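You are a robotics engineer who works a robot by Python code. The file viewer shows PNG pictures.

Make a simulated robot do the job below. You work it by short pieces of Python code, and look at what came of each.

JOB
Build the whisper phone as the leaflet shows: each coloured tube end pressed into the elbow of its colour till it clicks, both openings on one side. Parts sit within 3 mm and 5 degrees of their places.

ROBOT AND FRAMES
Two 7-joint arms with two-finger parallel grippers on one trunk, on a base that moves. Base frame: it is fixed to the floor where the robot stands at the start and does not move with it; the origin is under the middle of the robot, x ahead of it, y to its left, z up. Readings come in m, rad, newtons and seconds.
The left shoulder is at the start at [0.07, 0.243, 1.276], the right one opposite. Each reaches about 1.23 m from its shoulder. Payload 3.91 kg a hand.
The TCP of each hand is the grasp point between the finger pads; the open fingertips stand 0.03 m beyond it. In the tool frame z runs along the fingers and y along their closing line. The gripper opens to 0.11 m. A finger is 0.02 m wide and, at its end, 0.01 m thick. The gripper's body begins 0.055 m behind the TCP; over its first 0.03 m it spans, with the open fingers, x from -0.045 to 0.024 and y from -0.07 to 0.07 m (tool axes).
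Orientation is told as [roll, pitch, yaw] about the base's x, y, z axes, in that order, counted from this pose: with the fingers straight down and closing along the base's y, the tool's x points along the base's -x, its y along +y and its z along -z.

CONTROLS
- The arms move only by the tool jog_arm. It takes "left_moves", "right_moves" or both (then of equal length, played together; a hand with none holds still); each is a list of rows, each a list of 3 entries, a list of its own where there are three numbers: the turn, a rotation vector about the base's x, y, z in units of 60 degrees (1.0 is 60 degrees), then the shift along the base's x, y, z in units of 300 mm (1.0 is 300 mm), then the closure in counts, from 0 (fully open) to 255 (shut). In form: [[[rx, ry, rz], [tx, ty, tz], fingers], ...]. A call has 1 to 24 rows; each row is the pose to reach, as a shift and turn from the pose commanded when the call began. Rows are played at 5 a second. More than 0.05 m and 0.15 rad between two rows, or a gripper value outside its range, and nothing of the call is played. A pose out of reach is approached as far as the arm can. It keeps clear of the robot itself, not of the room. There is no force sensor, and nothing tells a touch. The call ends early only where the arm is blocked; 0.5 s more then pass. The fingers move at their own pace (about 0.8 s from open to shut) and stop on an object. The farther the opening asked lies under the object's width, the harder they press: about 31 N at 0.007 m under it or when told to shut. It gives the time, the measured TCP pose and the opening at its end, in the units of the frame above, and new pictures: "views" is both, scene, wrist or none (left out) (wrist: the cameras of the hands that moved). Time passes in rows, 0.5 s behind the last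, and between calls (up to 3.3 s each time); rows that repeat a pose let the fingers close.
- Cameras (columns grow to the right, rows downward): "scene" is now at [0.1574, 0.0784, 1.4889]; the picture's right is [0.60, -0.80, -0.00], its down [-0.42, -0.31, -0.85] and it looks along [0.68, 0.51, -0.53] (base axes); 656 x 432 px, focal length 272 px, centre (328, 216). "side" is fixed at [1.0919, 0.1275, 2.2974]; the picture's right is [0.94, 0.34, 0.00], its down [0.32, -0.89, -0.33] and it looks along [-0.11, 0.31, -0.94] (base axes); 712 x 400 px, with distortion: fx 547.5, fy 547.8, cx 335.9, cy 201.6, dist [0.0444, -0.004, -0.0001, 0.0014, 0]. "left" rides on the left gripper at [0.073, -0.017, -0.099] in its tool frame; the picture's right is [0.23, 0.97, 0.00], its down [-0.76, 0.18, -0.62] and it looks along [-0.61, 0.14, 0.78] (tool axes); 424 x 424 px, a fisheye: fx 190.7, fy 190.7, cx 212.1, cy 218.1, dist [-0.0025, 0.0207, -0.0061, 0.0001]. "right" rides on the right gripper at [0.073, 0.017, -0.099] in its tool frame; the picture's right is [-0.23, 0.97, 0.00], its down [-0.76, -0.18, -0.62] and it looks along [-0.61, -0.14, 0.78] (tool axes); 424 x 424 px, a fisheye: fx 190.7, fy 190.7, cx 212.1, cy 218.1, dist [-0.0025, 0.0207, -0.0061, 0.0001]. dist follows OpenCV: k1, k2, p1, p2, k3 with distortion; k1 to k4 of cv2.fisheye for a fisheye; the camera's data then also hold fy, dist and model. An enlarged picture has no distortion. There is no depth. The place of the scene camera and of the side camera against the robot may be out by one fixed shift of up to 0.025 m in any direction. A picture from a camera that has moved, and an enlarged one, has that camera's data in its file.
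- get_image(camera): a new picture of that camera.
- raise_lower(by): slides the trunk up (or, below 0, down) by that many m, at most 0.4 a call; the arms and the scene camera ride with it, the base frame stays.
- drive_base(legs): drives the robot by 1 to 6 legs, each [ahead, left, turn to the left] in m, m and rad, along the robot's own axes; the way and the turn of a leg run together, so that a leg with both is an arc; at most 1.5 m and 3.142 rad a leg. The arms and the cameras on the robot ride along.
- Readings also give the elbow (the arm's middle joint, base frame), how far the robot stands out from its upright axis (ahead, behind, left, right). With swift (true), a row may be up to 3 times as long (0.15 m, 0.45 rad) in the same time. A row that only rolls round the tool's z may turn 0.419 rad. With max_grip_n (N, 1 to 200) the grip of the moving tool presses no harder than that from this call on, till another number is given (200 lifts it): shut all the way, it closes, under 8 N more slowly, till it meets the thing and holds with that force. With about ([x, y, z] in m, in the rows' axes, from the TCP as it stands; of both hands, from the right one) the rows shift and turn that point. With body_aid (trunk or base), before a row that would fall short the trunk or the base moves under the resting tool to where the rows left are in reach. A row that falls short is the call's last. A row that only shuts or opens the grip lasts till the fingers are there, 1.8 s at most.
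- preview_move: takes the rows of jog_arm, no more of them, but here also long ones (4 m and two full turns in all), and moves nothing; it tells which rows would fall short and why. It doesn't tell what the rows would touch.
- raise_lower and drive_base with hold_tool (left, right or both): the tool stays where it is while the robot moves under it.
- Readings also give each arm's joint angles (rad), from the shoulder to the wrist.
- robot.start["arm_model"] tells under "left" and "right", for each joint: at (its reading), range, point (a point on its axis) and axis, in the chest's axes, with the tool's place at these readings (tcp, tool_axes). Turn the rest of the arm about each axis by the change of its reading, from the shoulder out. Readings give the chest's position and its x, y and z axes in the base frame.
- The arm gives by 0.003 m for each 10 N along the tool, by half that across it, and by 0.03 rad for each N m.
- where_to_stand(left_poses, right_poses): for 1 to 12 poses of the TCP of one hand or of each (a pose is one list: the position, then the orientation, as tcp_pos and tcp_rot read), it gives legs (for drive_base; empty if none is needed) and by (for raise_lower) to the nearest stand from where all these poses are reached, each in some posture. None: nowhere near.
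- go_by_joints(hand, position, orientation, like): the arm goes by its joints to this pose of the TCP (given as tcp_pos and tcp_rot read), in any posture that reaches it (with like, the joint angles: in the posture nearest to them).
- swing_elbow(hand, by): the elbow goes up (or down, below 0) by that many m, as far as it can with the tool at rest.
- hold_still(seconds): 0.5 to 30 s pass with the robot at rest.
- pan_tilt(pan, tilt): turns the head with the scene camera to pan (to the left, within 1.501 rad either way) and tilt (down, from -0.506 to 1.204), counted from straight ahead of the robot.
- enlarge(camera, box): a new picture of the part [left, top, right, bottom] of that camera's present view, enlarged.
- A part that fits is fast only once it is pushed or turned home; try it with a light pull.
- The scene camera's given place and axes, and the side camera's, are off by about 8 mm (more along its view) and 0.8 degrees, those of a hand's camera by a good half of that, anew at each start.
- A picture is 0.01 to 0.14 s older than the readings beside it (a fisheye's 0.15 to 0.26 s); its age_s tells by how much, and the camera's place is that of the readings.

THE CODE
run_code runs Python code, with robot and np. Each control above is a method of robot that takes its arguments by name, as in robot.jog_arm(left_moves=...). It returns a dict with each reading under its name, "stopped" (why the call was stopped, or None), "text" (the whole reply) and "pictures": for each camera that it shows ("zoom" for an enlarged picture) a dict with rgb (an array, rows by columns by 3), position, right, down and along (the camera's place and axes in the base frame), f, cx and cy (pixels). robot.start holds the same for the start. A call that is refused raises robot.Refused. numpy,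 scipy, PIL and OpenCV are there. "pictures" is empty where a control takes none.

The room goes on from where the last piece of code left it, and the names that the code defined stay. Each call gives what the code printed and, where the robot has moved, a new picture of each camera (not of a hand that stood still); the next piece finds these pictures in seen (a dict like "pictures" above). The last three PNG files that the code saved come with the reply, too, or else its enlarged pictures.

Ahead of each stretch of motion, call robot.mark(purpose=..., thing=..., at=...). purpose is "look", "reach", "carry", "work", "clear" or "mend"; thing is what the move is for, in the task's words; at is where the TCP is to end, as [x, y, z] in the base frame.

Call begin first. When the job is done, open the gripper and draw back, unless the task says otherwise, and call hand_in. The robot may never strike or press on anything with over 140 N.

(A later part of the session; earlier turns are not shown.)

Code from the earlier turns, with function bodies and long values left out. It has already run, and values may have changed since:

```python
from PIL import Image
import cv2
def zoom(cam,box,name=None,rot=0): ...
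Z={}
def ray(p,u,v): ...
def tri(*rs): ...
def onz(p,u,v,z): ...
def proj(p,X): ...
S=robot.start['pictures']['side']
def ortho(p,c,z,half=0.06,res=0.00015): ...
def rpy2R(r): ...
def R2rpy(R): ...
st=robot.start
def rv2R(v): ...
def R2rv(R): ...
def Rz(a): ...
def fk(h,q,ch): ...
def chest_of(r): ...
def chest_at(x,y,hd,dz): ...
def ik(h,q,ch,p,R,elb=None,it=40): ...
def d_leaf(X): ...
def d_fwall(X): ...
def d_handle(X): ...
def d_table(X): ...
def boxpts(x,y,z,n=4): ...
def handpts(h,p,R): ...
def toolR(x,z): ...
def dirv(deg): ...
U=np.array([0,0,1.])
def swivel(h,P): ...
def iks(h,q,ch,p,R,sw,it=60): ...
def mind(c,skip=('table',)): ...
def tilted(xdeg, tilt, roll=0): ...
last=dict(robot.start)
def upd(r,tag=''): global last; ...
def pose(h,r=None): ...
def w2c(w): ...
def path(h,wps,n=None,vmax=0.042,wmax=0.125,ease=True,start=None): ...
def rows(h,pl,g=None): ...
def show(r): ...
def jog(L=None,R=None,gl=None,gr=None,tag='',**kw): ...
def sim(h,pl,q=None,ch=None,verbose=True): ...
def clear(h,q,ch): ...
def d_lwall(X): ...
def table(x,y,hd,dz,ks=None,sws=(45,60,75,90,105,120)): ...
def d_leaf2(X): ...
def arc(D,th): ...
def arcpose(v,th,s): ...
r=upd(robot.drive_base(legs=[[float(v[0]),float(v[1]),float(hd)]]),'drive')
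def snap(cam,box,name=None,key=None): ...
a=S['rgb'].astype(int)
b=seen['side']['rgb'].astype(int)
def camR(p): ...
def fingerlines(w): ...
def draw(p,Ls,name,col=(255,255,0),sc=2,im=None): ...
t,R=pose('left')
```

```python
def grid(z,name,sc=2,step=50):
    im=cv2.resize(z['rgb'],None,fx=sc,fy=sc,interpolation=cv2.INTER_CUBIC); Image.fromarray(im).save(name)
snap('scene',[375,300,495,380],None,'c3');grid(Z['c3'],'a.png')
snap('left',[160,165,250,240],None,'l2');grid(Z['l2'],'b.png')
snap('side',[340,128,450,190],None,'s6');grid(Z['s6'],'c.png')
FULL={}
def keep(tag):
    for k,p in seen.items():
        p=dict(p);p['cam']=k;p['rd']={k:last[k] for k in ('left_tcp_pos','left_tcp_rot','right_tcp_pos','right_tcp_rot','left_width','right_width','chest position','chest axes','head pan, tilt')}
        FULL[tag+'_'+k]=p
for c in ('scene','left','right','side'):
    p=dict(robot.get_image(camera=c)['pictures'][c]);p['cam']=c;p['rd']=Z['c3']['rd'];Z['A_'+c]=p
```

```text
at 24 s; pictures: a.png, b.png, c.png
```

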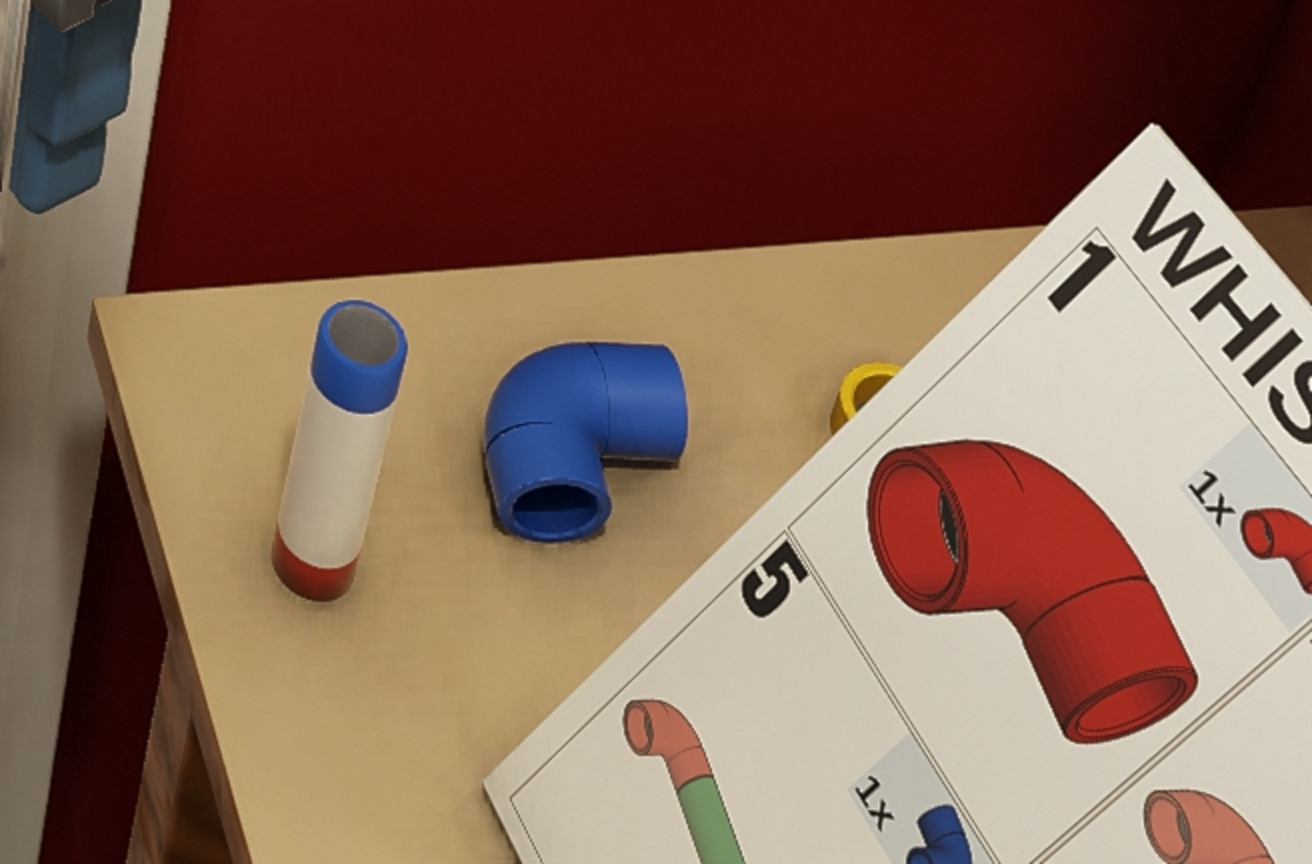

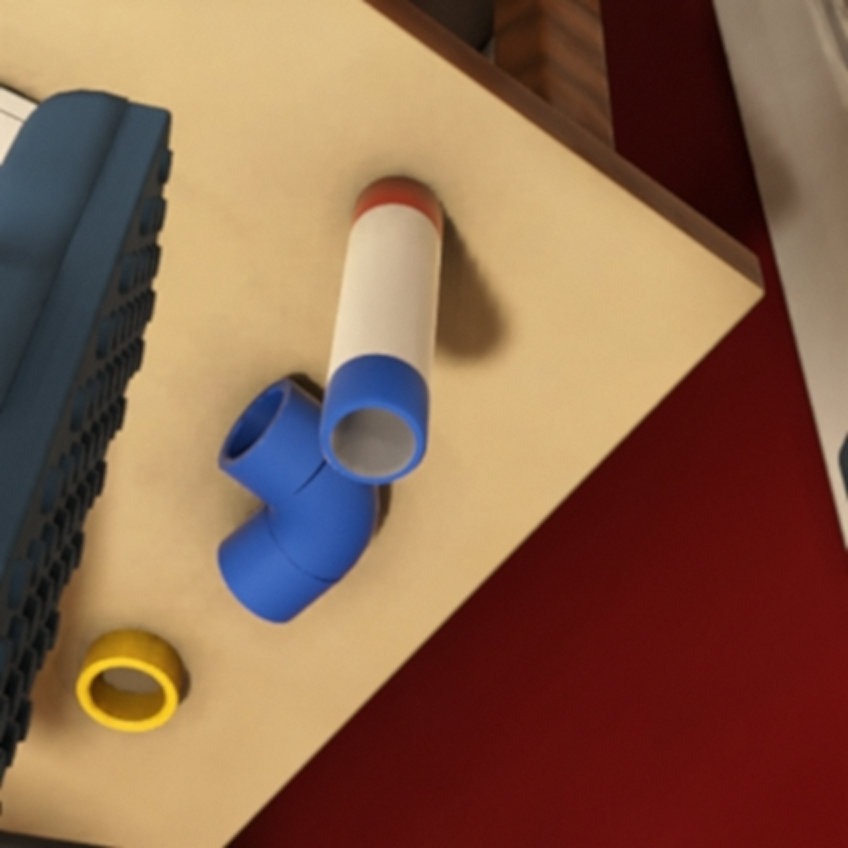

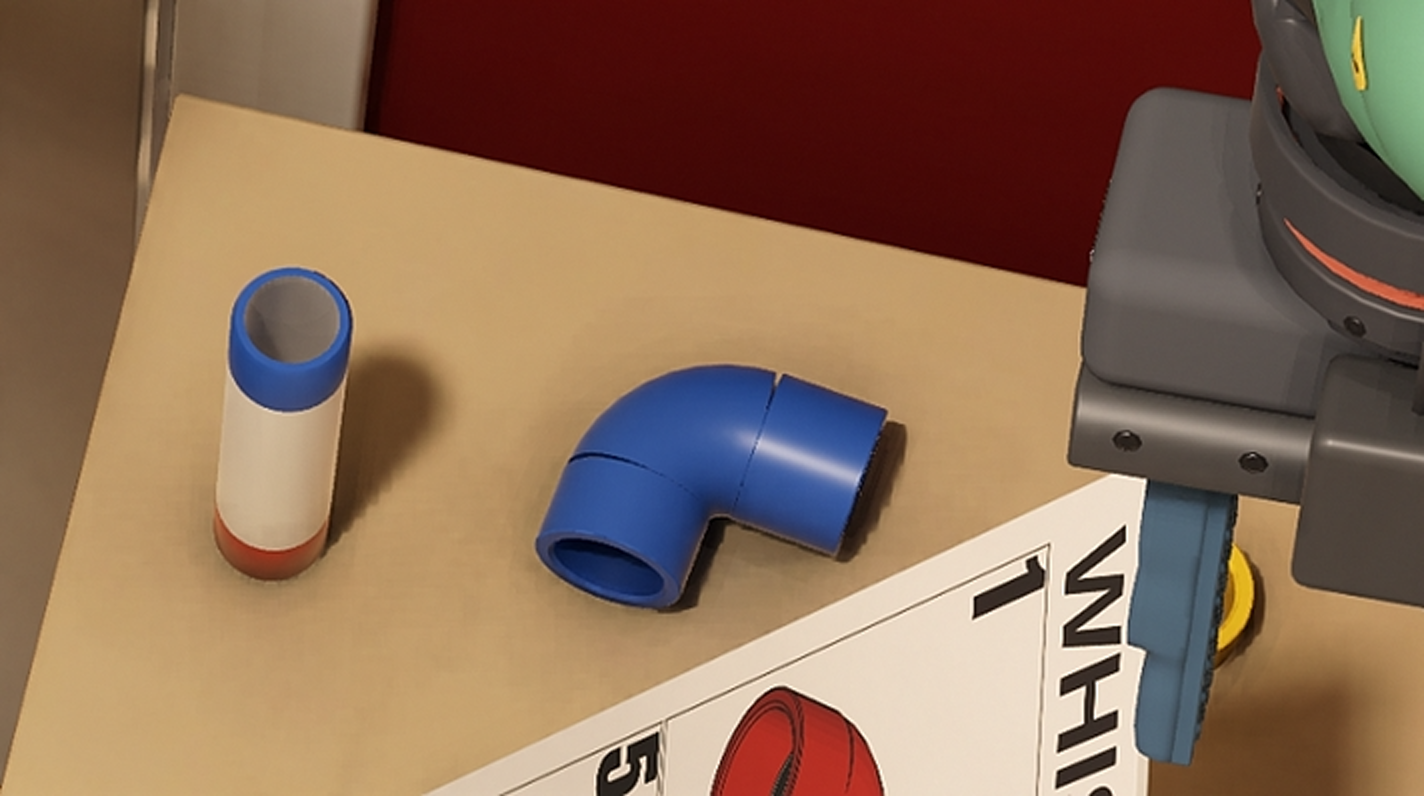

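```python
snap('side',[415,125,485,200],None,'s7');grid(Z['s7'],'a.png')
snap('scene',[340,262,415,325],None,'c4');grid(Z['c4'],'b.png')
p=Z['A_right'];Image.fromarray(cv2.resize(p['rgb'][0:130,30:290],None,fx=5,fy=5,interpolation=cv2.INTER_CUBIC)).save('c.png')
```

```text
at 24 s; pictures: a.png, b.png, c.png
```

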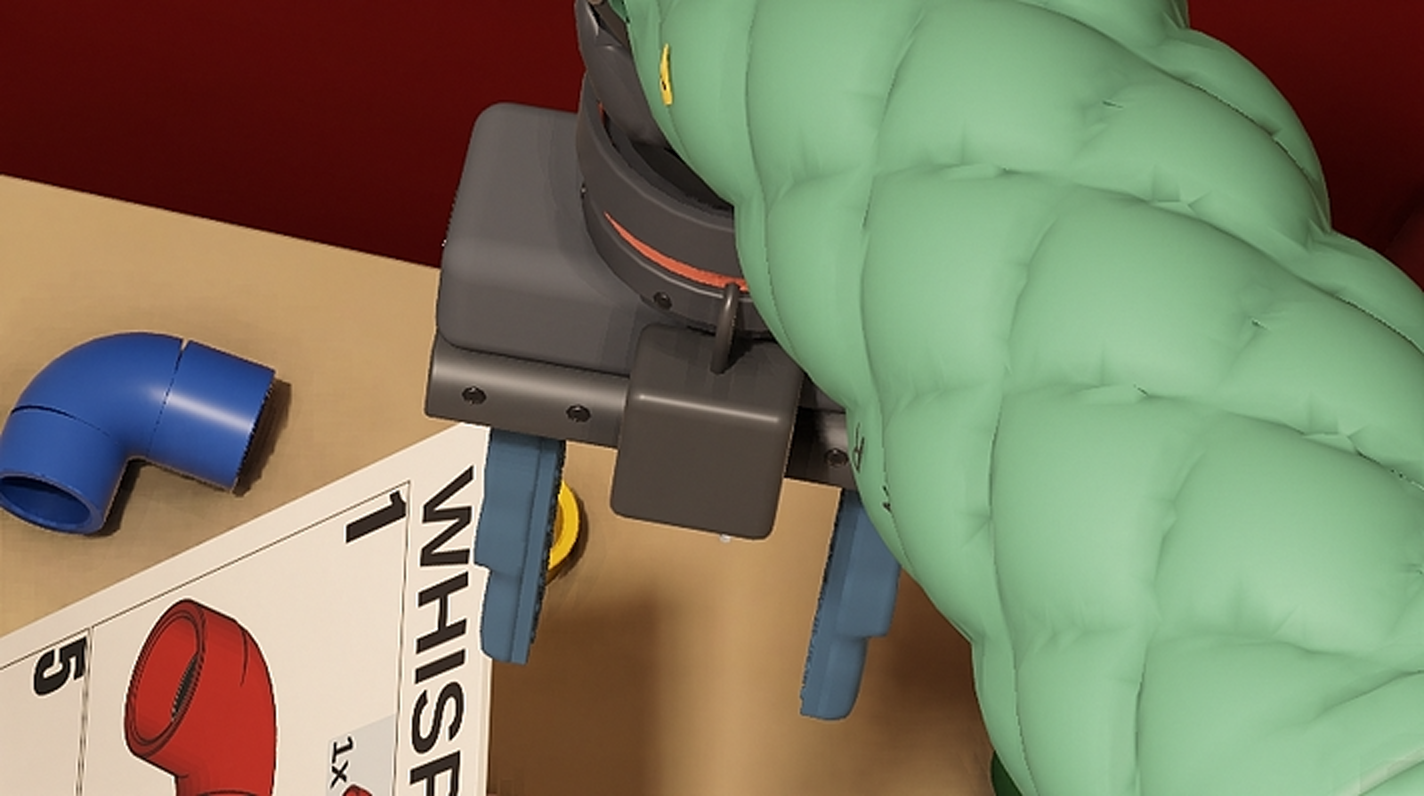

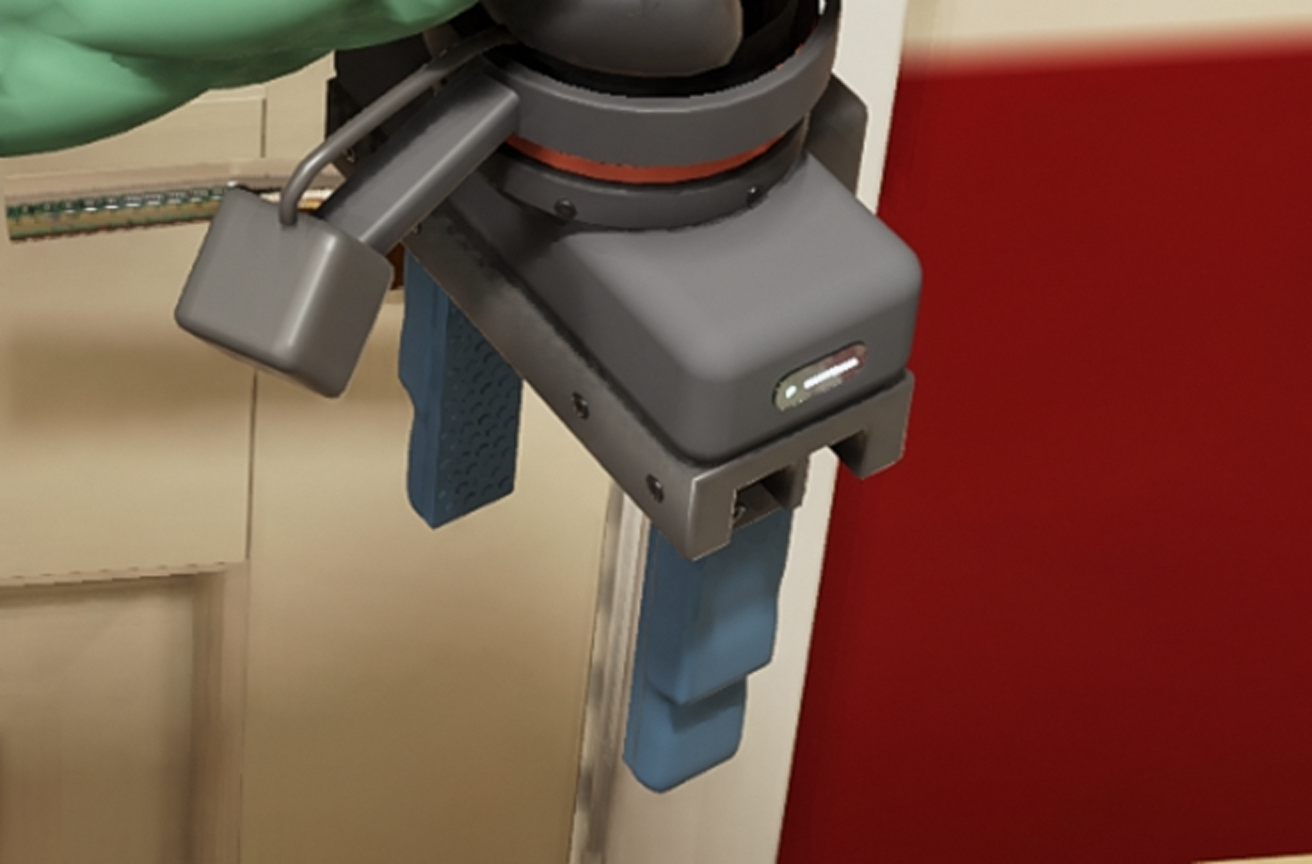

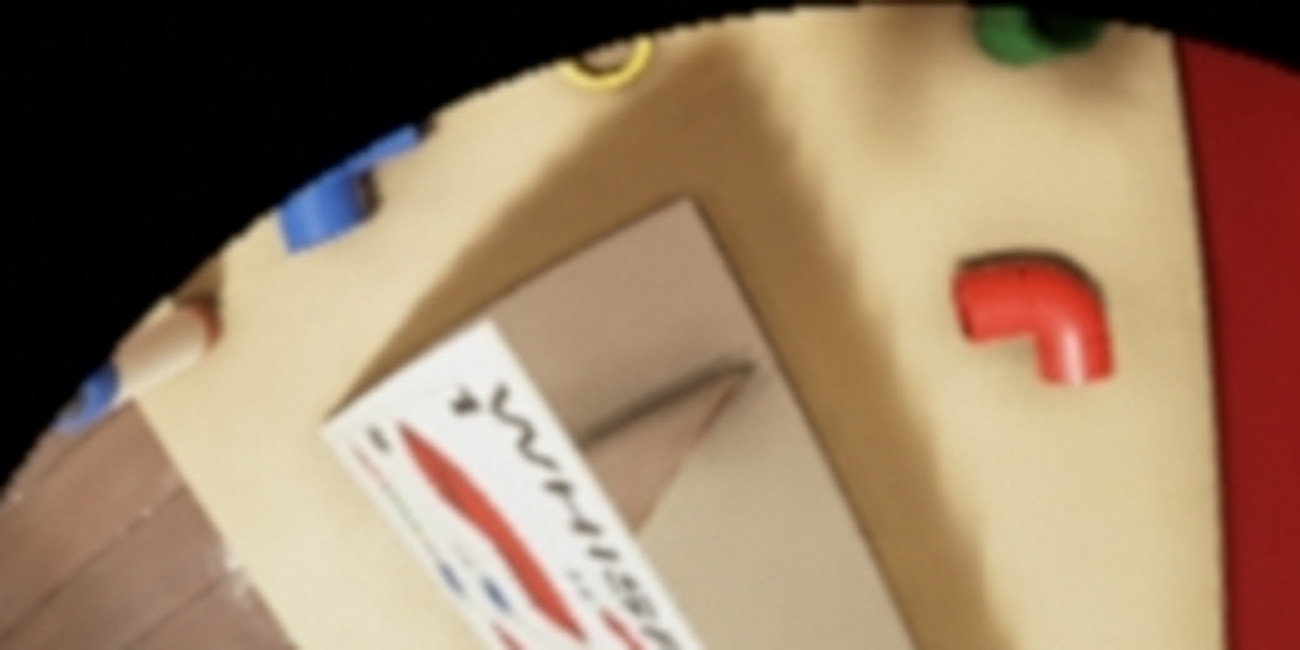

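```python
from scipy.optimize import least_squares
rd0={k:st[k] for k in Z['c3']['rd']}
for k,c in dict(s1='side',s2='side',s3='side',s4='side',s5='side',w1='side',w3='side',h1='side',c1='scene',c2='scene',w2='scene',h2='scene').items():
    Z[k]=dict(Z[k]);Z[k]['cam']=c;Z[k]['rd']=rd0
for c in ('left','right','scene','side'):
    Z['0_'+c]=dict(st['pictures'][c]);Z['0_'+c]['cam']=c;Z['0_'+c]['rd']=rd0
H2=lambda u,v:((u+0.5)/2-0.5,(v+0.5)/2-0.5)
WO=[('tube','s6',H2(292,319.5),1),('tube','c2',(205,156),1.5),('tube','c3',H2(363,335.5),1),('tube','l2',H2(373.5,440.5),1),('tube','r1',(47,77),1.5),
('ring','s1',(613,267),2),('ring','c2',(484,130),1.5),('ring','l2',H2(128,693),1),('ring','r1',(153,12),1.5),
('tnl','s6',H2(179,94),1.5),('tnl','c1',(62,322),2),('tnl','c3',H2(95,298),1.5),('tnl','l2',H2(764,293),1.5),
('lTL','s1',(601,188),2),('lTL','c3',H2(1152,123),1.5),('lTL','A_right',(30+485/5-.4,320/5-.4),1.5),('lTL','w2',(461,126),1.5),
('lBL','w1',(130,381),1.5),('lBL','c3',H2(484,782),1.5),('lBL','A_right',(30+322/5-.4,425/5-.4),0.6),('lBL','c1',(390,340),2),
('blue','s6',H2(607,567),1.5),('blue','c3',H2(555,509),1.5),('blue','c2',(352,325),2),('blue','l2',H2(255,421),1.5),
('green','s5',(360,151),1.5),('green','r1',(238,10),1.5),
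('foot','w3',(388,206),2),('foot','rf56',H2(491,109),1.5),
('redM','s3',(256,152),2),('redM','r2',(151,243),1.5)]
# hand points: (hand, kind, sx, sy, picture, uv, sigma)
HO=[('right','f',1,-1,'rf56',H2(195,239),1),('right','f',-1,-1,'rf56',H2(237,332),1.5),('right','f',1,1,'rf56',H2(569,161),1),
('right','f',-1,-1,'cf1',H2(514,782),1),('right','f',-1,1,'cf1',H2(778,744),1),('right','f',1,1,'cf1',H2(709,692),1.5),
('right','f',-1,-1,'s7',H2(527,662),1.5),('right','f',-1,1,'s7',H2(801,713),1.5),
('left','f',1,-1,'lf60',H2(258,200),1),('left','f',1,-1,'l2',H2(170,112),1.5),('left','f',1,1,'lf60',H2(606,276),1),('left','f',-1,1,'lf60',H2(570,357),1.5),
('left','f',1,1,'c4',H2(435,528),1.5),('left','f',-1,1,'c4',H2(513,490),1.5),
('right','b',-1,-1,'cf1',H2(441,482),1),('right','b',1,-1,'cf1',H2(299,383),1.5),('right','b',-1,1,'cf1',H2(969,403),1),('right','b',-1,-1,'s7',H2(425,414),1.5),
('left','b',1,-1,'c4',H2(694,560),1.5),('left','b',-1,-1,'c4',H2(904,456),1.5),
('right','s1',-1,-1,'cf1',H2(486,437),1),('right','s2',-1,-1,'cf1',H2(585,422),1),('right','s1',-1,1,'cf1',H2(930,372),1),
('right','s1',-1,-1,'s7',H2(473,395),1),('right','s2',-1,-1,'s7',H2(578,412),1),('right','s2',-1,1,'s7',H2(836,458),1),
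('left','s1',1,-1,'c4',H2(656,487),1),('left','s2',1,-1,'c4',H2(581,405),1),
('right','s1',1,-1,'0_right',(82,299),1),('right','s2',1,-1,'0_right',(119,301),1),('right','s2',1,1,'0_right',(272,289),1),('right','s1',1,1,'0_right',(338,274),1),
('left','s1',1,-1,'0_left',(90,252),1),('left','s2',1,-1,'0_left',(153,266),1),('left','s2',1,1,'0_left',(303,284),1),('left','s1',1,1,'0_left',(342,283),1),
('right','f',1,-1,'0_right',(133,201),1),('right','f',1,1,'0_right',(281,171),1),('left','f',1,-1,'0_left',(145,163),1),('left','f',1,1,'0_left',(286,194),1)]
def onrm(R):
    u,s,vt=np.linalg.svd(R);return u@vt
MOUNT={'right':(np.array([0.073,0.017,-0.099]),onrm(np.array([[-0.2265,0.9740,0],[-0.7612,-0.177,-0.6238],[-0.6076,-0.1413,0.7816]]).T)),
       'left':(np.array([0.073,-0.017,-0.099]),onrm(np.array([[0.2265,0.9740,0],[-0.7612,0.177,-0.6238],[-0.6076,0.1413,0.7816]]).T))}
def setcam(p,pos,R):
    q=dict(p);q['position']=pos;q['right'],q['down'],q['along']=R.T;return q
def corr(p,V,tool=False):
    c=p['cam'];d=V['cam_'+c]
    pos,R=(MOUNT[c] if tool else (np.array(p['position']),onrm(camR(p))))
    pos=pos+R@d[:3]
    if c in('scene','side'): pos=pos+V['w_'+c]
    return setcam(p,pos,R@rv2R(d[3:]))
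def hp(V,kind,sx,sy,w):
    if kind=='f': return np.array([sx*V['f'][0],sy*(w/2+V['f'][1]),V['f'][2]])
    if kind=='b': return V['b']*[sx,sy,1]
    return np.array([sx*V['s'][0],sy*V['s'][1 if kind=='s1' else 2],V['s'][3]])
PRI={'cam_side':([0]*6,[.006,.006,.01,.01,.01,.01]),'cam_scene':([0]*6,[.006,.006,.01,.01,.01,.01]),'w_side':([0]*3,[.012]*3),'w_scene':([0]*3,[.012]*3),
 'cam_left':([0]*6,[.003,.003,.006,.006,.006,.006]),'cam_right':([0]*6,[.003,.003,.006,.006,.006,.006]),
 'f':([0.01,0,0.03],[.001,.001,.0005]),'b':([0.022,0.06,-0.055],[.01,.01,.002]),'s':([0.022,0.05,0.03,-0.062],[.01]*4)}
for n,x in dict(tube=(.948,.756,.88),ring=(1.155,.8,.775),tnl=(.89,.85,.757),lTL=(1.133,.715,1.03),lBL=(.985,.676,.765),blue=(1.027,.765,.775),green=(1.32,.79,.82),foot=(1.275,.324,.76),redM=(1.278,.66,.775)).items(): PRI[n]=(x,[1]*3)
def stkey(p,h): return 'n_%s_%.4f_%.4f'%(h,p['position'][0],p['position'][2])
def solveBA():
    P=dict(PRI)
    for n,k,uv,s in WO:
        if Z[k]['cam']!='side': P[stkey(Z[k],Z[k]['cam'])]=([0]*6,[.0007]*3+[.001]*3)
    for h,kind,sx,sy,k,uv,s in HO:
        if Z[k]['cam']!=h:
            P['t_%s_%s'%(h,Z[k]['rd'][h+'_tcp_pos'])]=([0]*6,[.0007]*3+[.0015]*3)
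            if Z[k]['cam']!='side': P[stkey(Z[k],Z[k]['cam'])]=([0]*6,[.0007]*3+[.001]*3)
    names=list(P);x0=np.concatenate([np.array(P[n][0],float) for n in names]);sg=np.concatenate([P[n][1] for n in names])
    idx=np.cumsum([0]+[len(P[n][0]) for n in names])
    un=lambda x:{n:x[idx[i]:idx[i+1]] for i,n in enumerate(names)}
    def cam(k,V):
        q=corr(Z[k],V)
        if Z[k]['cam']=='side': return q
        d=V[stkey(Z[k],Z[k]['cam'])]; return setcam(q,q['position']+d[:3],rv2R(d[3:])@camR(q))
    def res(x):
        V=un(x);o=[]
        for n,k,uv,s in WO: o.append((proj(cam(k,V),V[n])[0]-uv)/s)
        for h,kind,sx,sy,k,uv,s in HO:
            p=Z[k];X=hp(V,kind,sx,sy,p['rd'][h+'_width'])
            if p['cam']==h: o.append((proj(corr(p,V,True),X)[0]-uv)/s)
            else:
                t,R=pose(h,p['rd']);d=V['t_%s_%s'%(h,p['rd'][h+'_tcp_pos'])]
                o.append((proj(cam(k,V),t+d[:3]+rv2R(d[3:])@R@X)[0]-uv)/s)
        o.append([(V['redM'][2]-V['blue'][2])/0.0005,(V['blue'][2]-V['tnl'][2]-0.018)/0.001])
        return np.r_[np.concatenate(o),(x-x0)/sg]
    s=least_squares(res,x0,x_scale=np.minimum(sg,0.01),loss='soft_l1',f_scale=2,max_nfev=30)
    V=un(s.x);cov=np.linalg.inv(s.jac.T@s.jac);SD=un(np.sqrt(np.diag(cov)))
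    r=res(s.x)
    for i,o in enumerate(WO+HO):
        if np.abs(r[2*i:2*i+2]).max()>2: print('big',o,r[2*i:2*i+2].round(1))
    for n in PRI: print(n,V[n].round(4),'+-',SD[n].round(4))
    print('cost',s.cost)
    return V
V=solveBA()
```

```text
big ('right', 'f', 1, -1, '0_right', (133, 201), 1) [ 4.2 -0.3]
cam_side [-0.0018  0.      0.0042 -0.0022 -0.0019 -0.0012] +- [0.0055 0.0054 0.0082 0.0021 0.0025 0.0029]
cam_scene [-0.0033  0.0014  0.0011  0.0043 -0.0056  0.0097] +- [0.0038 0.0051 0.0043 0.0024 0.0022 0.0021]
w_side [-0.0077 -0.0006 -0.0058] +- [0.0062 0.0063 0.0082]
w_scene [-0.0082  0.004  -0.0058] +- [0.0036 0.0028 0.0062]
cam_left [-0.0019  0.0001  0.0039 -0.0093 -0.0067 -0.0023] +- [0.0003 0.0005 0.0007 0.0027 0.0023 0.0026]
cam_right [ 0.0019 -0.0055  0.0064 -0.0004  0.0045 -0.0033] +- [0.0003 0.0005 0.0007 0.0028 0.0028 0.0027]
f [0.0095 0.001  0.0299] +- [0.0002 0.0002 0.0005]
b [ 0.0227  0.0552 -0.0552] +- [0.0003 0.0003 0.0006]
s [ 0.0235  0.0461  0.0253 -0.0643] +- [0.0003 0.0002 0.0002 0.0006]
tube [0.9348 0.7514 0.8789] +- [0.0008 0.001  0.0018]
ring [1.1394 0.8012 0.7742] +- [0.0014 0.0013 0.0025]
tnl [0.8777 0.8512 0.7593] +- [0.0011 0.0016 0.0024]
lTL [1.1176 0.7162 1.0236] +- [0.0008 0.001  0.0016]
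lBL [0.972  0.6796 0.7628] +- [0.0011 0.0012 0.0023]
blue [1.0132 0.7611 0.7773] +- [0.0011 0.0012 0.0023]
green [1.3021 0.7812 0.829 ] +- [0.0018 0.0024 0.0059]
foot [1.2621 0.3185 0.7625] +- [0.0019 0.0021 0.0037]
redM [1.2637 0.654  0.7774] +- [0.0014 0.0011 0.0023]
cost 27.477762800539402
at 24 s; pictures: none, as the robot has not moved
```

```python
from scipy import ndimage as ndi
def sd_cyl(r,z,R,z0,z1,ch=0.0):
    a=r-R+ch;b=np.maximum(z0-z,z-z1)+ch
    return np.hypot(np.maximum(a,0),np.maximum(b,0))+np.minimum(np.maximum(a,b),0)-ch
DIM=dict(R=0.018,Rb=0.022,La=0.0435,Lb=0.0485,rt=0.0135,Lt=0.12,Lg=0.064,Ly=0.016)
def sd_elbow(X,D):
    # local: x=a (socket), y=b (mouth), z=a x b; origin where the axes cross
    a,b,n=X[...,0],X[...,1],X[...,2]
    d1=sd_cyl(np.hypot(b,n),a,D['R'],D['Rb']-0.001,D['La'],0.0005);d2=sd_cyl(np.hypot(a,n),b,D['R'],D['Rb']-0.001,D['Lb'],0.0005)
    u=D['Rb']-a;v=D['Rb']-b
    d3=np.hypot(np.hypot(u,v)-D['Rb'],n)-D['R'];d3=np.maximum(d3,np.maximum(-u,-v)-0.003)
    return np.minimum(np.minimum(d1,d2),d3)
def sd_tube(X,R,L,ch=0.0006): return sd_cyl(np.hypot(X[...,0],X[...,1]),X[...,2],R,0,L,ch)
def rays(p,uv):
    uv=np.array(uv,float)
    if p.get('dist') is not None: return np.array(p['position']),np.array([ray(p,*x)[1] for x in uv])
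    d=np.c_[(uv[:,0]-p['cx'])/p['f'],(uv[:,1]-p['cy'])/p['f'],np.ones(len(uv))]@camR(p).T
    return np.array(p['position']),d/np.linalg.norm(d,axis=1)[:,None]
def raymin(sd,o,d,t,R,span=0.09):
    ol=R.T@(o-t);dl=d@R;s0=-(dl@ol)
    for sp,n in ((span,46),(span/22,17),(span/170,13)):
        s=s0[:,None]+np.linspace(-sp,sp,n);v=sd(ol+s[...,None]*dl[:,None,:]);i=v.argmin(1);s0=s[np.arange(len(s)),i]
    return v.min(1)
def score(rgb,col):
    f=cv2.GaussianBlur(rgb.astype(np.float32),(0,0),0.7);r,g,b=f[...,0],f[...,1],f[...,2];s=r+g+b+25
    return dict(red=(r-2*g+0*b)/s,blue=(b-0.5*(r+g)-0.25*g)/s,green=(g-r)/s,yellow=(g-2.2*b)/s)[col]
def contour(p,col,th,seed,step=3,excl=None):
    s=score(p['rgb'],col);m=ndi.binary_opening(s>th,iterations=1);m=ndi.binary_closing(m,iterations=3)
    lab,n=ndi.label(m);m=ndi.binary_fill_holes(lab==lab[int(seed[1]),int(seed[0])])
    c=max(cv2.findContours(m.astype(np.uint8),cv2.RETR_EXTERNAL,cv2.CHAIN_APPROX_NONE)[0],key=len)[:,0].astype(float)
    cs=ndi.gaussian_filter1d(c,3,axis=0,mode='wrap');tg=np.gradient(cs,axis=0);nr=np.c_[tg[:,1],-tg[:,0]];nr/=np.linalg.norm(nr,axis=1)[:,None]+1e-9
    c,nr=cs[::step],nr[::step]
    return refine(p,c,nr,3)[0]
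def refine(p,c,nr,w):
    f=cv2.GaussianBlur(p['rgb'].astype(np.float32),(0,0),0.8);ts=np.arange(-w-1,w+1.01,0.25)
    pts=(c[:,None]+ts[None,:,None]*nr[:,None]).astype(np.float32)
    pr=np.stack([ndi.map_coordinates(f[...,k],[pts[...,1],pts[...,0]],order=1,mode='nearest') for k in range(3)],-1)
    g=np.linalg.norm(pr[:,8:]-pr[:,:-8],axis=2);tt=ts[4:-4]
    gm=g.max(1);i=g.argmax(1);wgt=np.maximum(g-0.7*gm[:,None],0)*(np.abs(tt[None]-tt[i][:,None])<2)
    off=(wgt*tt).sum(1)/(wgt.sum(1)+1e-9)
    out=c+off[:,None]*nr;H,W=f.shape[:2]
    ok=(gm>8)&(out[:,0]>3)&(out[:,1]>3)&(out[:,0]<W-4)&(out[:,1]<H-4)
    return out[ok],ok
def elbow_lines(t,R,D):
    th=np.linspace(0,2*np.pi,49);c,s=D['R']*np.cos(th),D['R']*np.sin(th);o=np.ones(49)
    Ls=[np.c_[o*D['La'],c,s],np.c_[o*D['Rb'],c,s],np.c_[c,o*D['Lb'],s],np.c_[c,o*D['Rb'],s]]
    return [t+L@R.T for L in Ls]
def dots(im,uv,sc=2,col=(0,255,255)):
    for u,v in uv: cv2.circle(im,(int(round((u+.5)*sc-.5)),int(round((v+.5)*sc-.5))),1,col,-1)
    return im
def flatR(adeg,s): 
    a=dirv(adeg);b=dirv(adeg+90*s);return np.stack([a,b,np.cross(a,b)],1)
snap('side',[450,218,490,256],None,'s8')
views=[('s3',(370,200)),('r2',(225,240))]
CT={k:contour(Z[k],'red',0.03,sd) for k,sd in views}
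RY={k:rays(corr(Z[k],V),CT[k]) for k in CT}
def res(x):
    D=dict(DIM,R=x[4],Rb=x[5],La=x[6],Lb=x[7])
    return np.concatenate([raymin(lambda X:sd_elbow(X,D),*RY[k],x[:3],flatR(x[3],-1)) for k in RY]+[[(x[2]-0.7773)*0.5]])/0.0002
s=least_squares(res,[1.312,0.657,0.777,-87.5,0.018,0.022,0.0435,0.0485],x_scale=[.001]*3+[1]+[.001]*4,loss='cauchy',diff_step=None)
x=s.x;print(x,np.median(np.abs(s.fun))*0.2,'mm')
D=dict(DIM,R=x[4],Rb=x[5],La=x[6],Lb=x[7]);RED=(x[:3].copy(),flatR(x[3],-1))
for k,nm in zip(CT,('a.png','b.png')):
    Image.fromarray(dots(draw(corr(Z[k],V),elbow_lines(*RED,D),None),CT[k])).save(nm)
```

```text
[  1.3123   0.6566   0.7773 -85.5238   0.0177   0.0223   0.0421   0.0483] 0.15953197135213337 mm
at 24 s; pictures: a.png, b.png
```

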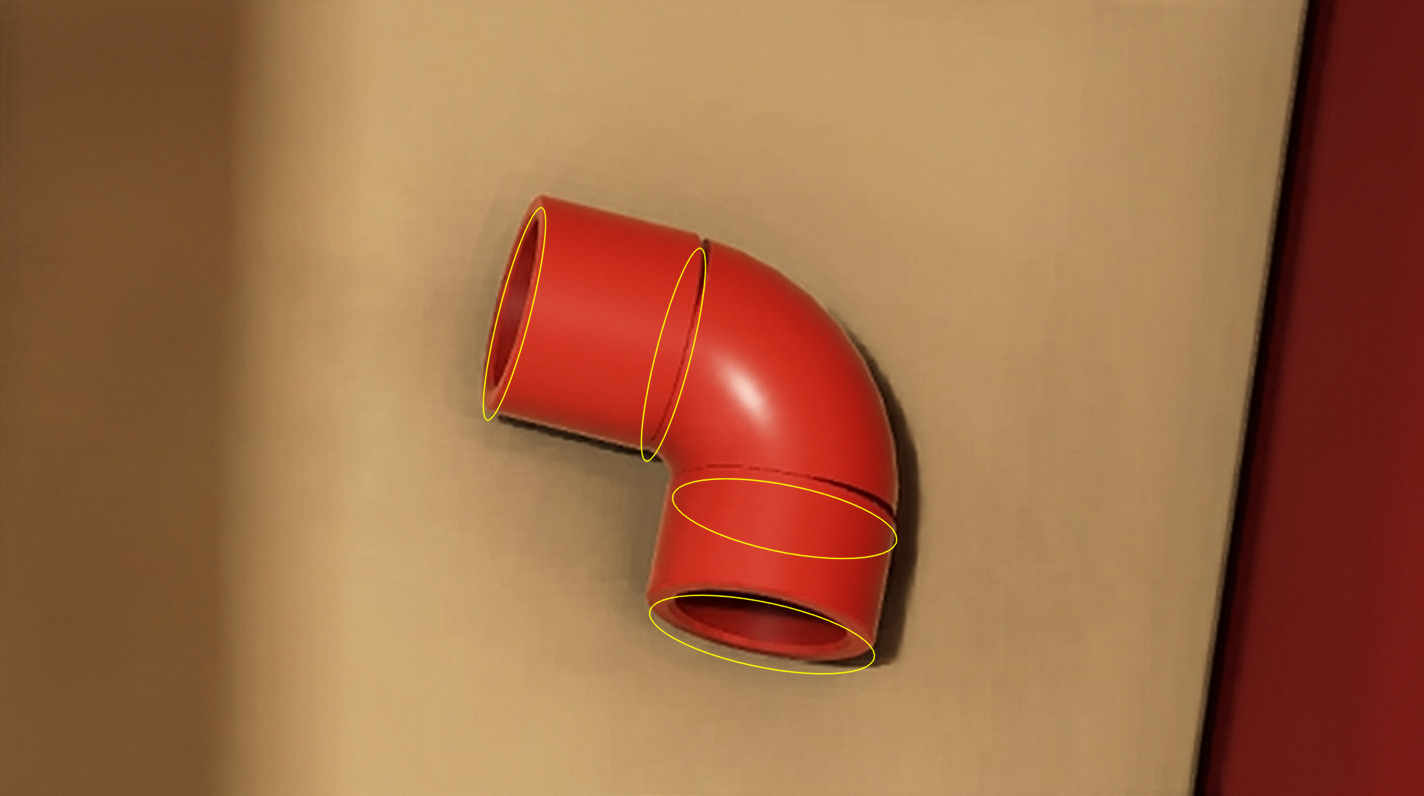

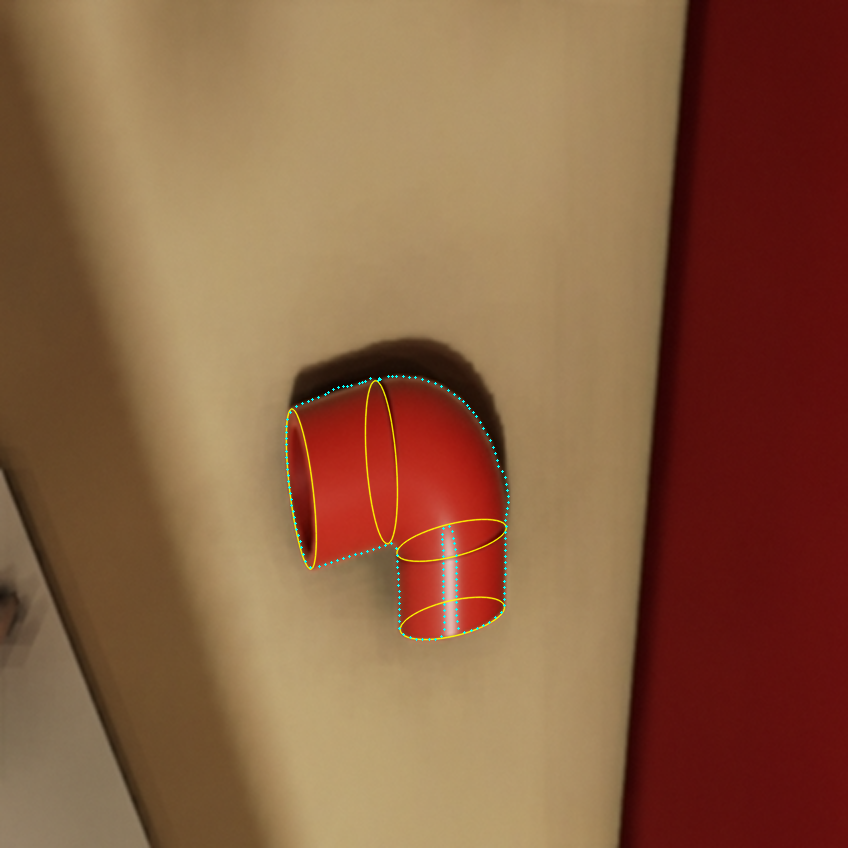

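```python
TH=np.linspace(0,2*np.pi,73)
def circles(kind,D):
    o=np.ones(len(TH))
    if kind=='elbow':
        c,s=D['R']*np.cos(TH),D['R']*np.sin(TH);Rb=D['Rb']
        C=[np.c_[o*D['La'],c,s]]
        for ph in np.linspace(0,np.pi/2,10): C.append(np.c_[Rb-(Rb-c)*np.sin(ph),Rb-(Rb-c)*np.cos(ph),s])
        C.append(np.c_[c,o*D['Lb'],s]);return C
    r,L=dict(tube=(D['rt'],D['Lt']),green=(D['R'],D['Lg']),ring=(D['R'],D['Ly']))[kind]
    return [np.c_[r*np.cos(TH),r*np.sin(TH),o*z] for z in (0,L)]
def sdf(kind,D):
    if kind=='elbow': return lambda X:sd_elbow(X,D)
    r,L=dict(tube=(D['rt'],D['Lt']),green=(D['R'],D['Lg']),ring=(D['R'],D['Ly']))[kind]
    return lambda X:sd_tube(X,r,L)
def hullmask(p,sets,ss=3):
    H,W=p['rgb'].shape[:2];m=np.zeros((H*ss,W*ss),np.uint8)
    for X in sets:
        X=X[(X-p['position'])@p['along']>0.01]
        if len(X)<3: continue
        uv=np.clip((proj(p,X)+0.5)*ss-0.5,-2e4,2e4)
        cv2.fillConvexPoly(m,cv2.convexHull(np.round(uv*8).astype(np.int32)),1,8,3)
    return m
def partsets(kind,t,R,D=None):
    C=[t+c@R.T for c in circles(kind,D or DIM)];return [np.vstack([a,b]) for a,b in zip(C,C[1:])]
def handsets(t,R,w,which='fb'):
    S_=[]
    for s in (-1,1):
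        if 'f' in which or ('+' in which and s>0) or ('-' in which and s<0):
            S_.append(boxpts((-0.0105,0.0105),(s*(w/2-0.0005),s*(w/2+0.011)),(-0.055,0.031),2));S_.append(boxpts((-0.011,0.011),(s*w/2,s*(w/2+0.017)),(-0.055,0.008),2))
    if 'b' in which: S_+= [boxpts((-0.024,0.024),(-0.057,0.057),(-0.095,-0.054),2),boxpts((-0.046,0),(-0.018,0.018),(-0.085,-0.05),2)]
    return [t+x@R.T for x in S_]
def edges(p,kind,t,R,D,w,occ=None,step=4,keep=None):
    ss=3;m=hullmask(p,partsets(kind,t,R,D),ss)
    cs=cv2.findContours(m,cv2.RETR_EXTERNAL,cv2.CHAIN_APPROX_NONE)[0]
    c=(max(cs,key=len)[:,0]+0.5)/ss-0.5
    c=ndi.gaussian_filter1d(c,5,axis=0,mode='wrap');tg=np.gradient(c,axis=0);nr=np.c_[tg[:,1],-tg[:,0]];nr/=np.linalg.norm(nr,axis=1)[:,None]+1e-9
    c,nr=c[::step*ss],nr[::step*ss];H,W=p['rgb'].shape[:2]
    ok=(c[:,0]>w+2)&(c[:,1]>w+2)&(c[:,0]<W-w-3)&(c[:,1]<H-w-3)
    if occ:
        om=ndi.binary_dilation(hullmask(p,occ,1),iterations=3);ok&=~om[np.clip(c[:,1].round().astype(int),0,H-1),np.clip(c[:,0].round().astype(int),0,W-1)]
    if keep is not None: ok&=keep(c)
    return refine(p,c[ok],nr[ok],w)[0]
def fit(kind,views,par,x0,xs,prior=None,ws=(2.0,1.0,0.6),names=(),verbose=True):
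    """views: list of dict(p=corrected picture,occ=,keep=); par(x)->(t,R,D); ws in mm"""
    x=np.array(x0,float)
    for wmm in ws:
        t,R,D=par(x);E=[]
        for v in views:
            p=v['p'];w=max(2,wmm*1e-3*p['f']/((t-p['position'])@p['along']))
            E.append(edges(p,kind,t,R,D,w,v.get('occ'),keep=v.get('keep')))
        RY=[rays(v['p'],e) for v,e in zip(views,E)]
        def res(y):
            xx=x+(y-1)*xs;t,R,D=par(xx)
            o=[raymin(sdf(kind,D),*ry,t,R,0.14 if kind=='tube' else 0.09)/(0.0002*max(1,wmm))*v.get('wt',1) for ry,v in zip(RY,views)]
            return np.concatenate(o+([prior(xx)] if prior else []))
        s=least_squares(res,np.ones(len(x)),loss='cauchy',diff_step=0.02,max_nfev=25);x=x+(s.x-1)*xs
    t,R,D=par(x)
    if verbose: print(kind,x,'med mm',[round(float(np.median(np.abs(raymin(sdf(kind,D),*ry,t,R,0.14))))*1e3,3) for ry in RY],[len(e) for e in E])
    ims=[]
    for v,e in zip(views,E):
        C=circles(kind,D);Ls=[t+c@R.T for c in ([C[0],C[1],C[-2],C[-1]] if kind=='elbow' else C)]
        ims.append(dots(draw(v['p'],Ls,None),e))
    return x,ims
def mosaic(ims,name,h=600):
    Image.fromarray(np.hstack([cv2.resize(i,(int(i.shape[1]*h/i.shape[0]),h),interpolation=cv2.INTER_AREA) for i in ims])).save(name)
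cz=lambda k:dict(p=corr(Z[k],V))
parE=lambda s:(lambda x:(x[:3],flatR(x[3],s),dict(DIM,R=x[4],Rb=x[5],La=x[6],Lb=x[7])))
xsE=np.array([.001]*3+[1]+[.001]*4)
xr,i1=fit('elbow',[cz('s3')],parE(-1),[1.3123,0.658,0.7773,-87.5,0.0178,0.0222,0.0425,0.0485],xsE,lambda x:[(x[2]-0.7773)/1e-5])
xr2,i2=fit('elbow',[cz('r2')],parE(-1),[1.3123,0.6566,0.7773,-86.5,0.0178,0.0222,0.0425,0.0485],xsE,lambda x:[(x[2]-0.7773)/1e-5])
xb,i3=fit('elbow',[cz('s4')],parE(1),[1.014,0.8036,0.7773,-91,0.0178,0.0222,0.0425,0.0485],xsE,lambda x:[(x[2]-0.7773)/1e-5])
xb2,i4=fit('elbow',[cz('c3')],parE(1),xb,xsE,lambda x:[(x[2]-0.7773)/1e-5])
mosaic(i1+i2,'a.png');mosaic(i3+i4,'b.png')
parC=lambda r,L:(lambda x:(x[:3],np.eye(3),dict(DIM,**{r:x[3],L:x[4]})))
xsC=np.array([.001]*5)
xt,i5=fit('tube',[cz('s6'),cz('c3'),cz('l2'),cz('c1')],parC('rt','Lt'),[0.9348,0.7514,0.7593,0.0135,0.12],xsC)
xg,i6=fit('green',[cz('s5')],parC('R','Lg'),[1.302,0.784,0.7593,0.018,0.064],xsC,lambda x:[(x[2]-0.7593)/1e-5],ws=(3,2,1,.6))
xy,i7=fit('ring',[cz('c2'),cz('l2')],parC('R','Ly'),[1.1394,0.8012,0.7593,0.018,0.016],xsC)
mosaic(i6+i7[1:],'c.png')
```

```text
elbow [  1.3115   0.6584   0.7773 -85.4678   0.0179   0.0233   0.042    0.0483] med mm [0.076] [174]
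elbow [  1.3121   0.6568   0.7773 -85.2794   0.0178   0.0222   0.0423   0.0482] med mm [0.087] [103]
elbow [  1.015    0.803    0.7773 -91.7342   0.018    0.023    0.0422   0.0472] med mm [0.067] [208]
elbow [  1.0145   0.8022   0.7773 -92.2918   0.018    0.0239   0.0419   0.0479] med mm [0.119] [85]
tube [0.9348 0.7515 0.7593 0.0133 0.1191] med mm [0.124, 0.204, 0.548, 0.219] [93, 86, 89, 114]
green [1.3034 0.7851 0.7593 0.018  0.0621] med mm [0.036] [143]
ring [1.1407 0.802  0.7563 0.0177 0.0177] med mm [0.1, 0.214] [82, 39]
at 24 s; pictures: a.png, b.png, c.png
```

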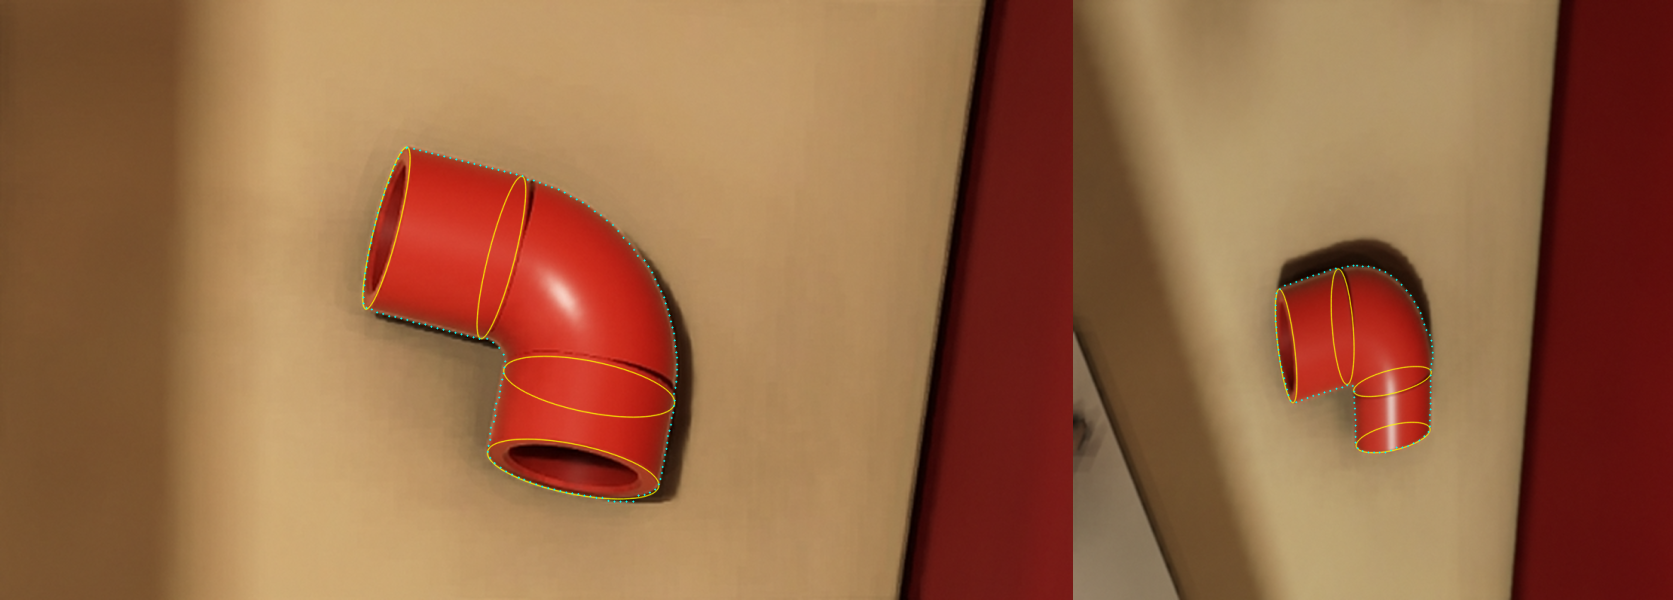

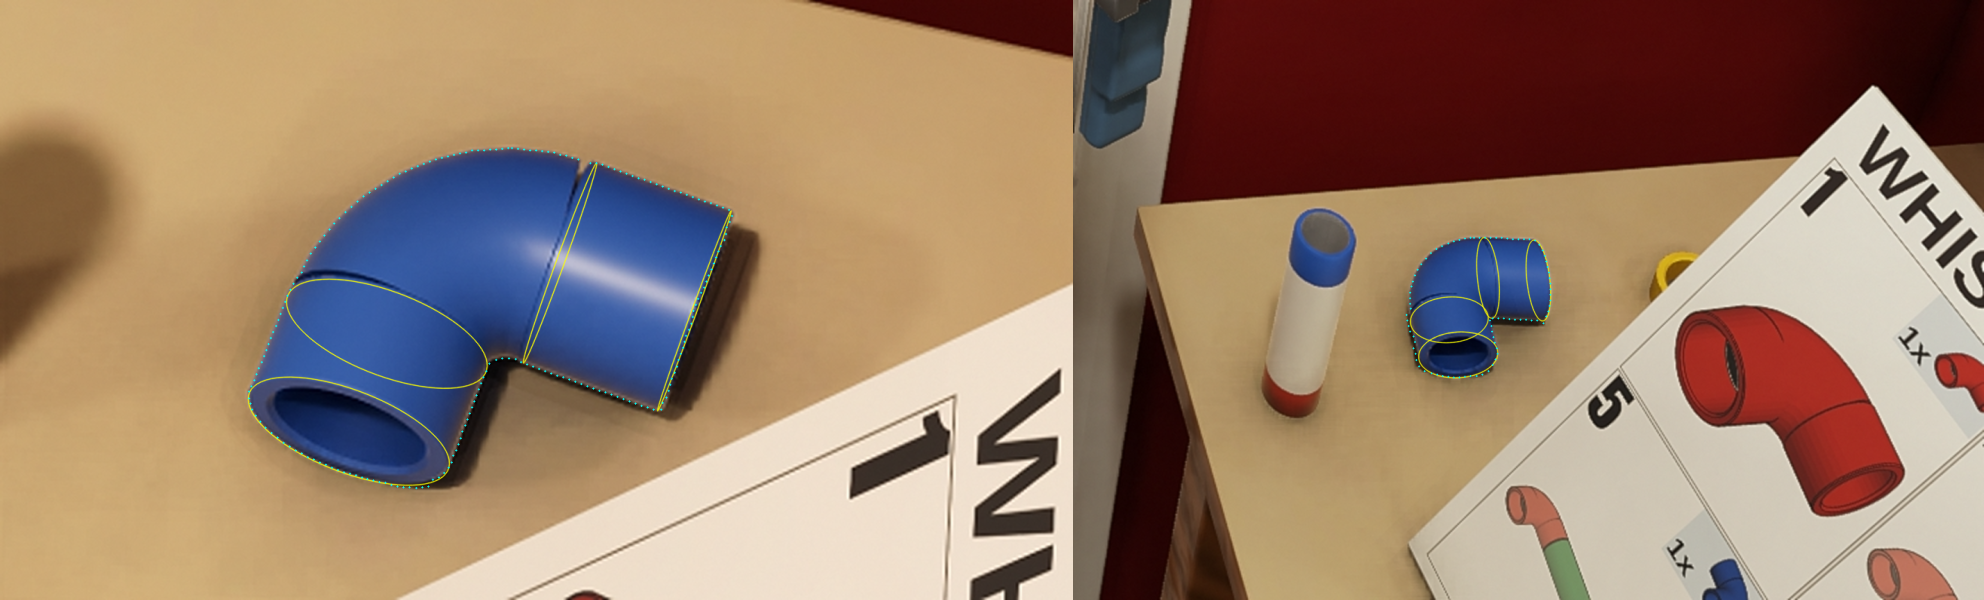

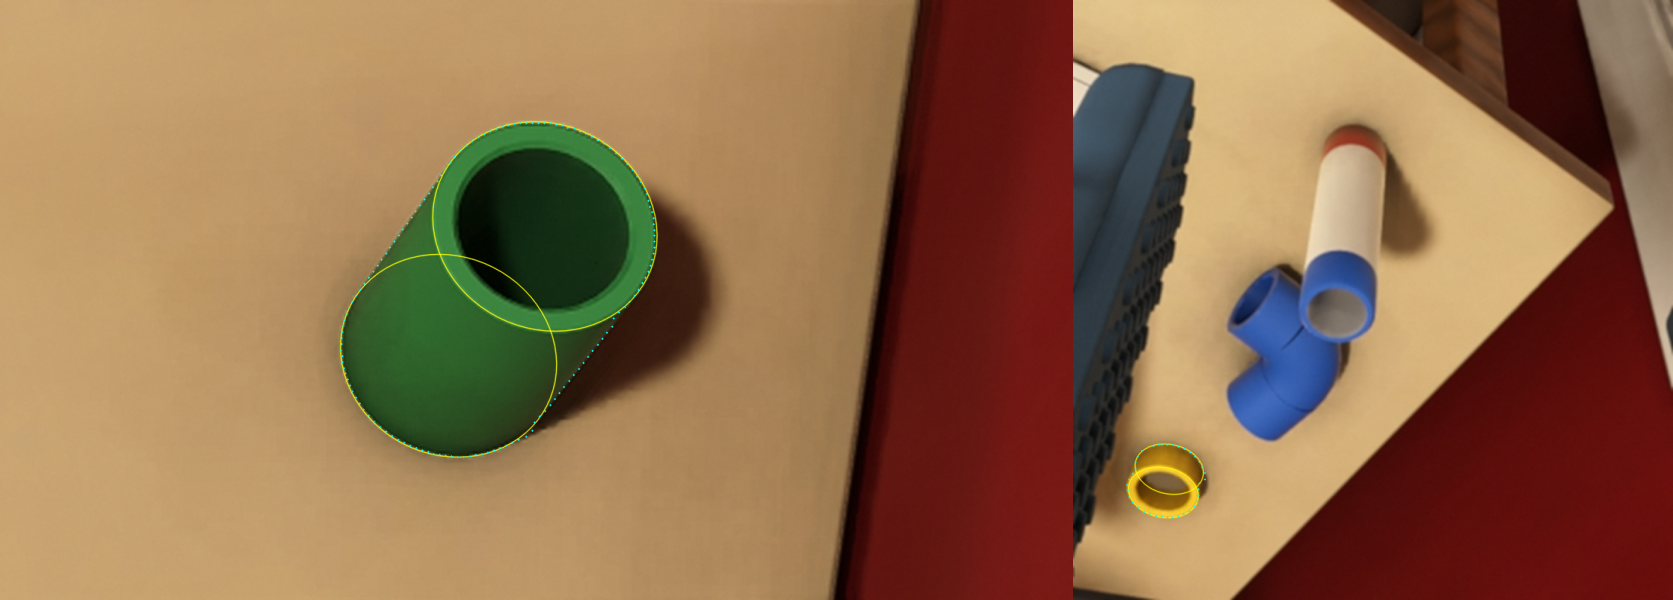

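```python
DIM=dict(R=0.018,Rb=0.0225,La=0.042,Lb=0.048,rt=0.01335,Lt=0.12,Lg=0.063,Ly=0.016)
ZT=0.759
# refresh obstacles with the calibrated cameras
cw1,cw2=corr(Z['w1'],V),corr(Z['w2'],V);cS=corr(Z['0_side'],V)
print('corner',tri(ray(cw1,604,153),ray(cw2,410,63)));print('frame',tri(ray(cw1,164,62),ray(cw2,246,153)));print('handle',tri(ray(cw1,30,72),ray(cw2,203,186)))
print('fwall',onz(cS,509,399,1.0),onz(cS,543,107,1.0),'table far',onz(cS,510,168,ZT),onz(cS,479,380,ZT))
print('lTR',tri(ray(corr(Z['w3'],V),389,165),ray(corr(Z['0_scene'],V),445.5,182)))
def graspE(t,Re,n,ag,tilt,cam_inner,roll=0,depth=0.018):
    """TCP pose for an elbow (t,Re) gripped on its socket leg from the n side"""
    a=Re[:,0];n=rv2R(a*np.radians(roll))@n
    back=n*np.cos(np.radians(tilt))-a*np.sin(np.radians(tilt))
    R=toolR(a if cam_inner else -a,-back)
    return t+a*ag+back*depth,R
def asm(c,tdeg,alpha,rollt=0):
    t=dirv(tdeg)*np.cos(np.radians(alpha))+U*np.sin(np.radians(alpha));b=dirv(tdeg-90);b=rv2R(t*np.radians(rollt))@b;n=np.cross(b,t)
    Rr=np.stack([t,b,np.cross(t,b)],1);Rb=np.stack([-t,b,np.cross(-t,b)],1)
    return (np.array(c,float),Rr),(np.array(c)+t*0.164,Rb),n
for th,gap in ((15,0),(18,0),(15,-0.015),(15,-0.03),(15,-0.05)):
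    red,blue,n=asm((0.98,0.40,1.12),145,10)
    pr=graspE(*red,n,0.031,th,False);pb=graspE(blue[0]+red[1][:,0]*gap,blue[1],n,0.031,th,True)
    pv=robot.preview_move(left_moves=rows('left',[(pb[0]+red[1][:,0]*0.1,pb[1]),pb]),right_moves=rows('right',[pr,pr]))
    print(th,gap,pv['text'])
```

```text
corner (array([1.355 , 0.9782, 1.0007]), [np.float64(0.0021451079475614753), np.float64(0.0021451079475616956)])
frame (array([0.9125, 0.925 , 1.0065]), [np.float64(0.0036835702499752347), np.float64(0.0036835702499752885)])
handle (array([0.7891, 0.8654, 1.0199]), [np.float64(0.0009676190069369039), np.float64(0.0009676190069374744)])
fwall [1.4399 0.2468 1.    ] [1.3518 0.9809 1.    ] table far [1.3563 0.9061 0.759 ] [1.4226 0.2877 0.759 ]
lTR (array([1.2253, 0.3082, 1.0214]), [np.float64(0.0017367861568777605), np.float64(0.0017367861568775953)])
15 0 every row is in reach
18 0 every row is in reach
15 -0.015 every row is in reach
15 -0.03 every row is in reach
15 -0.05 every row is in reach
at 24 s; pictures: scene, side
```

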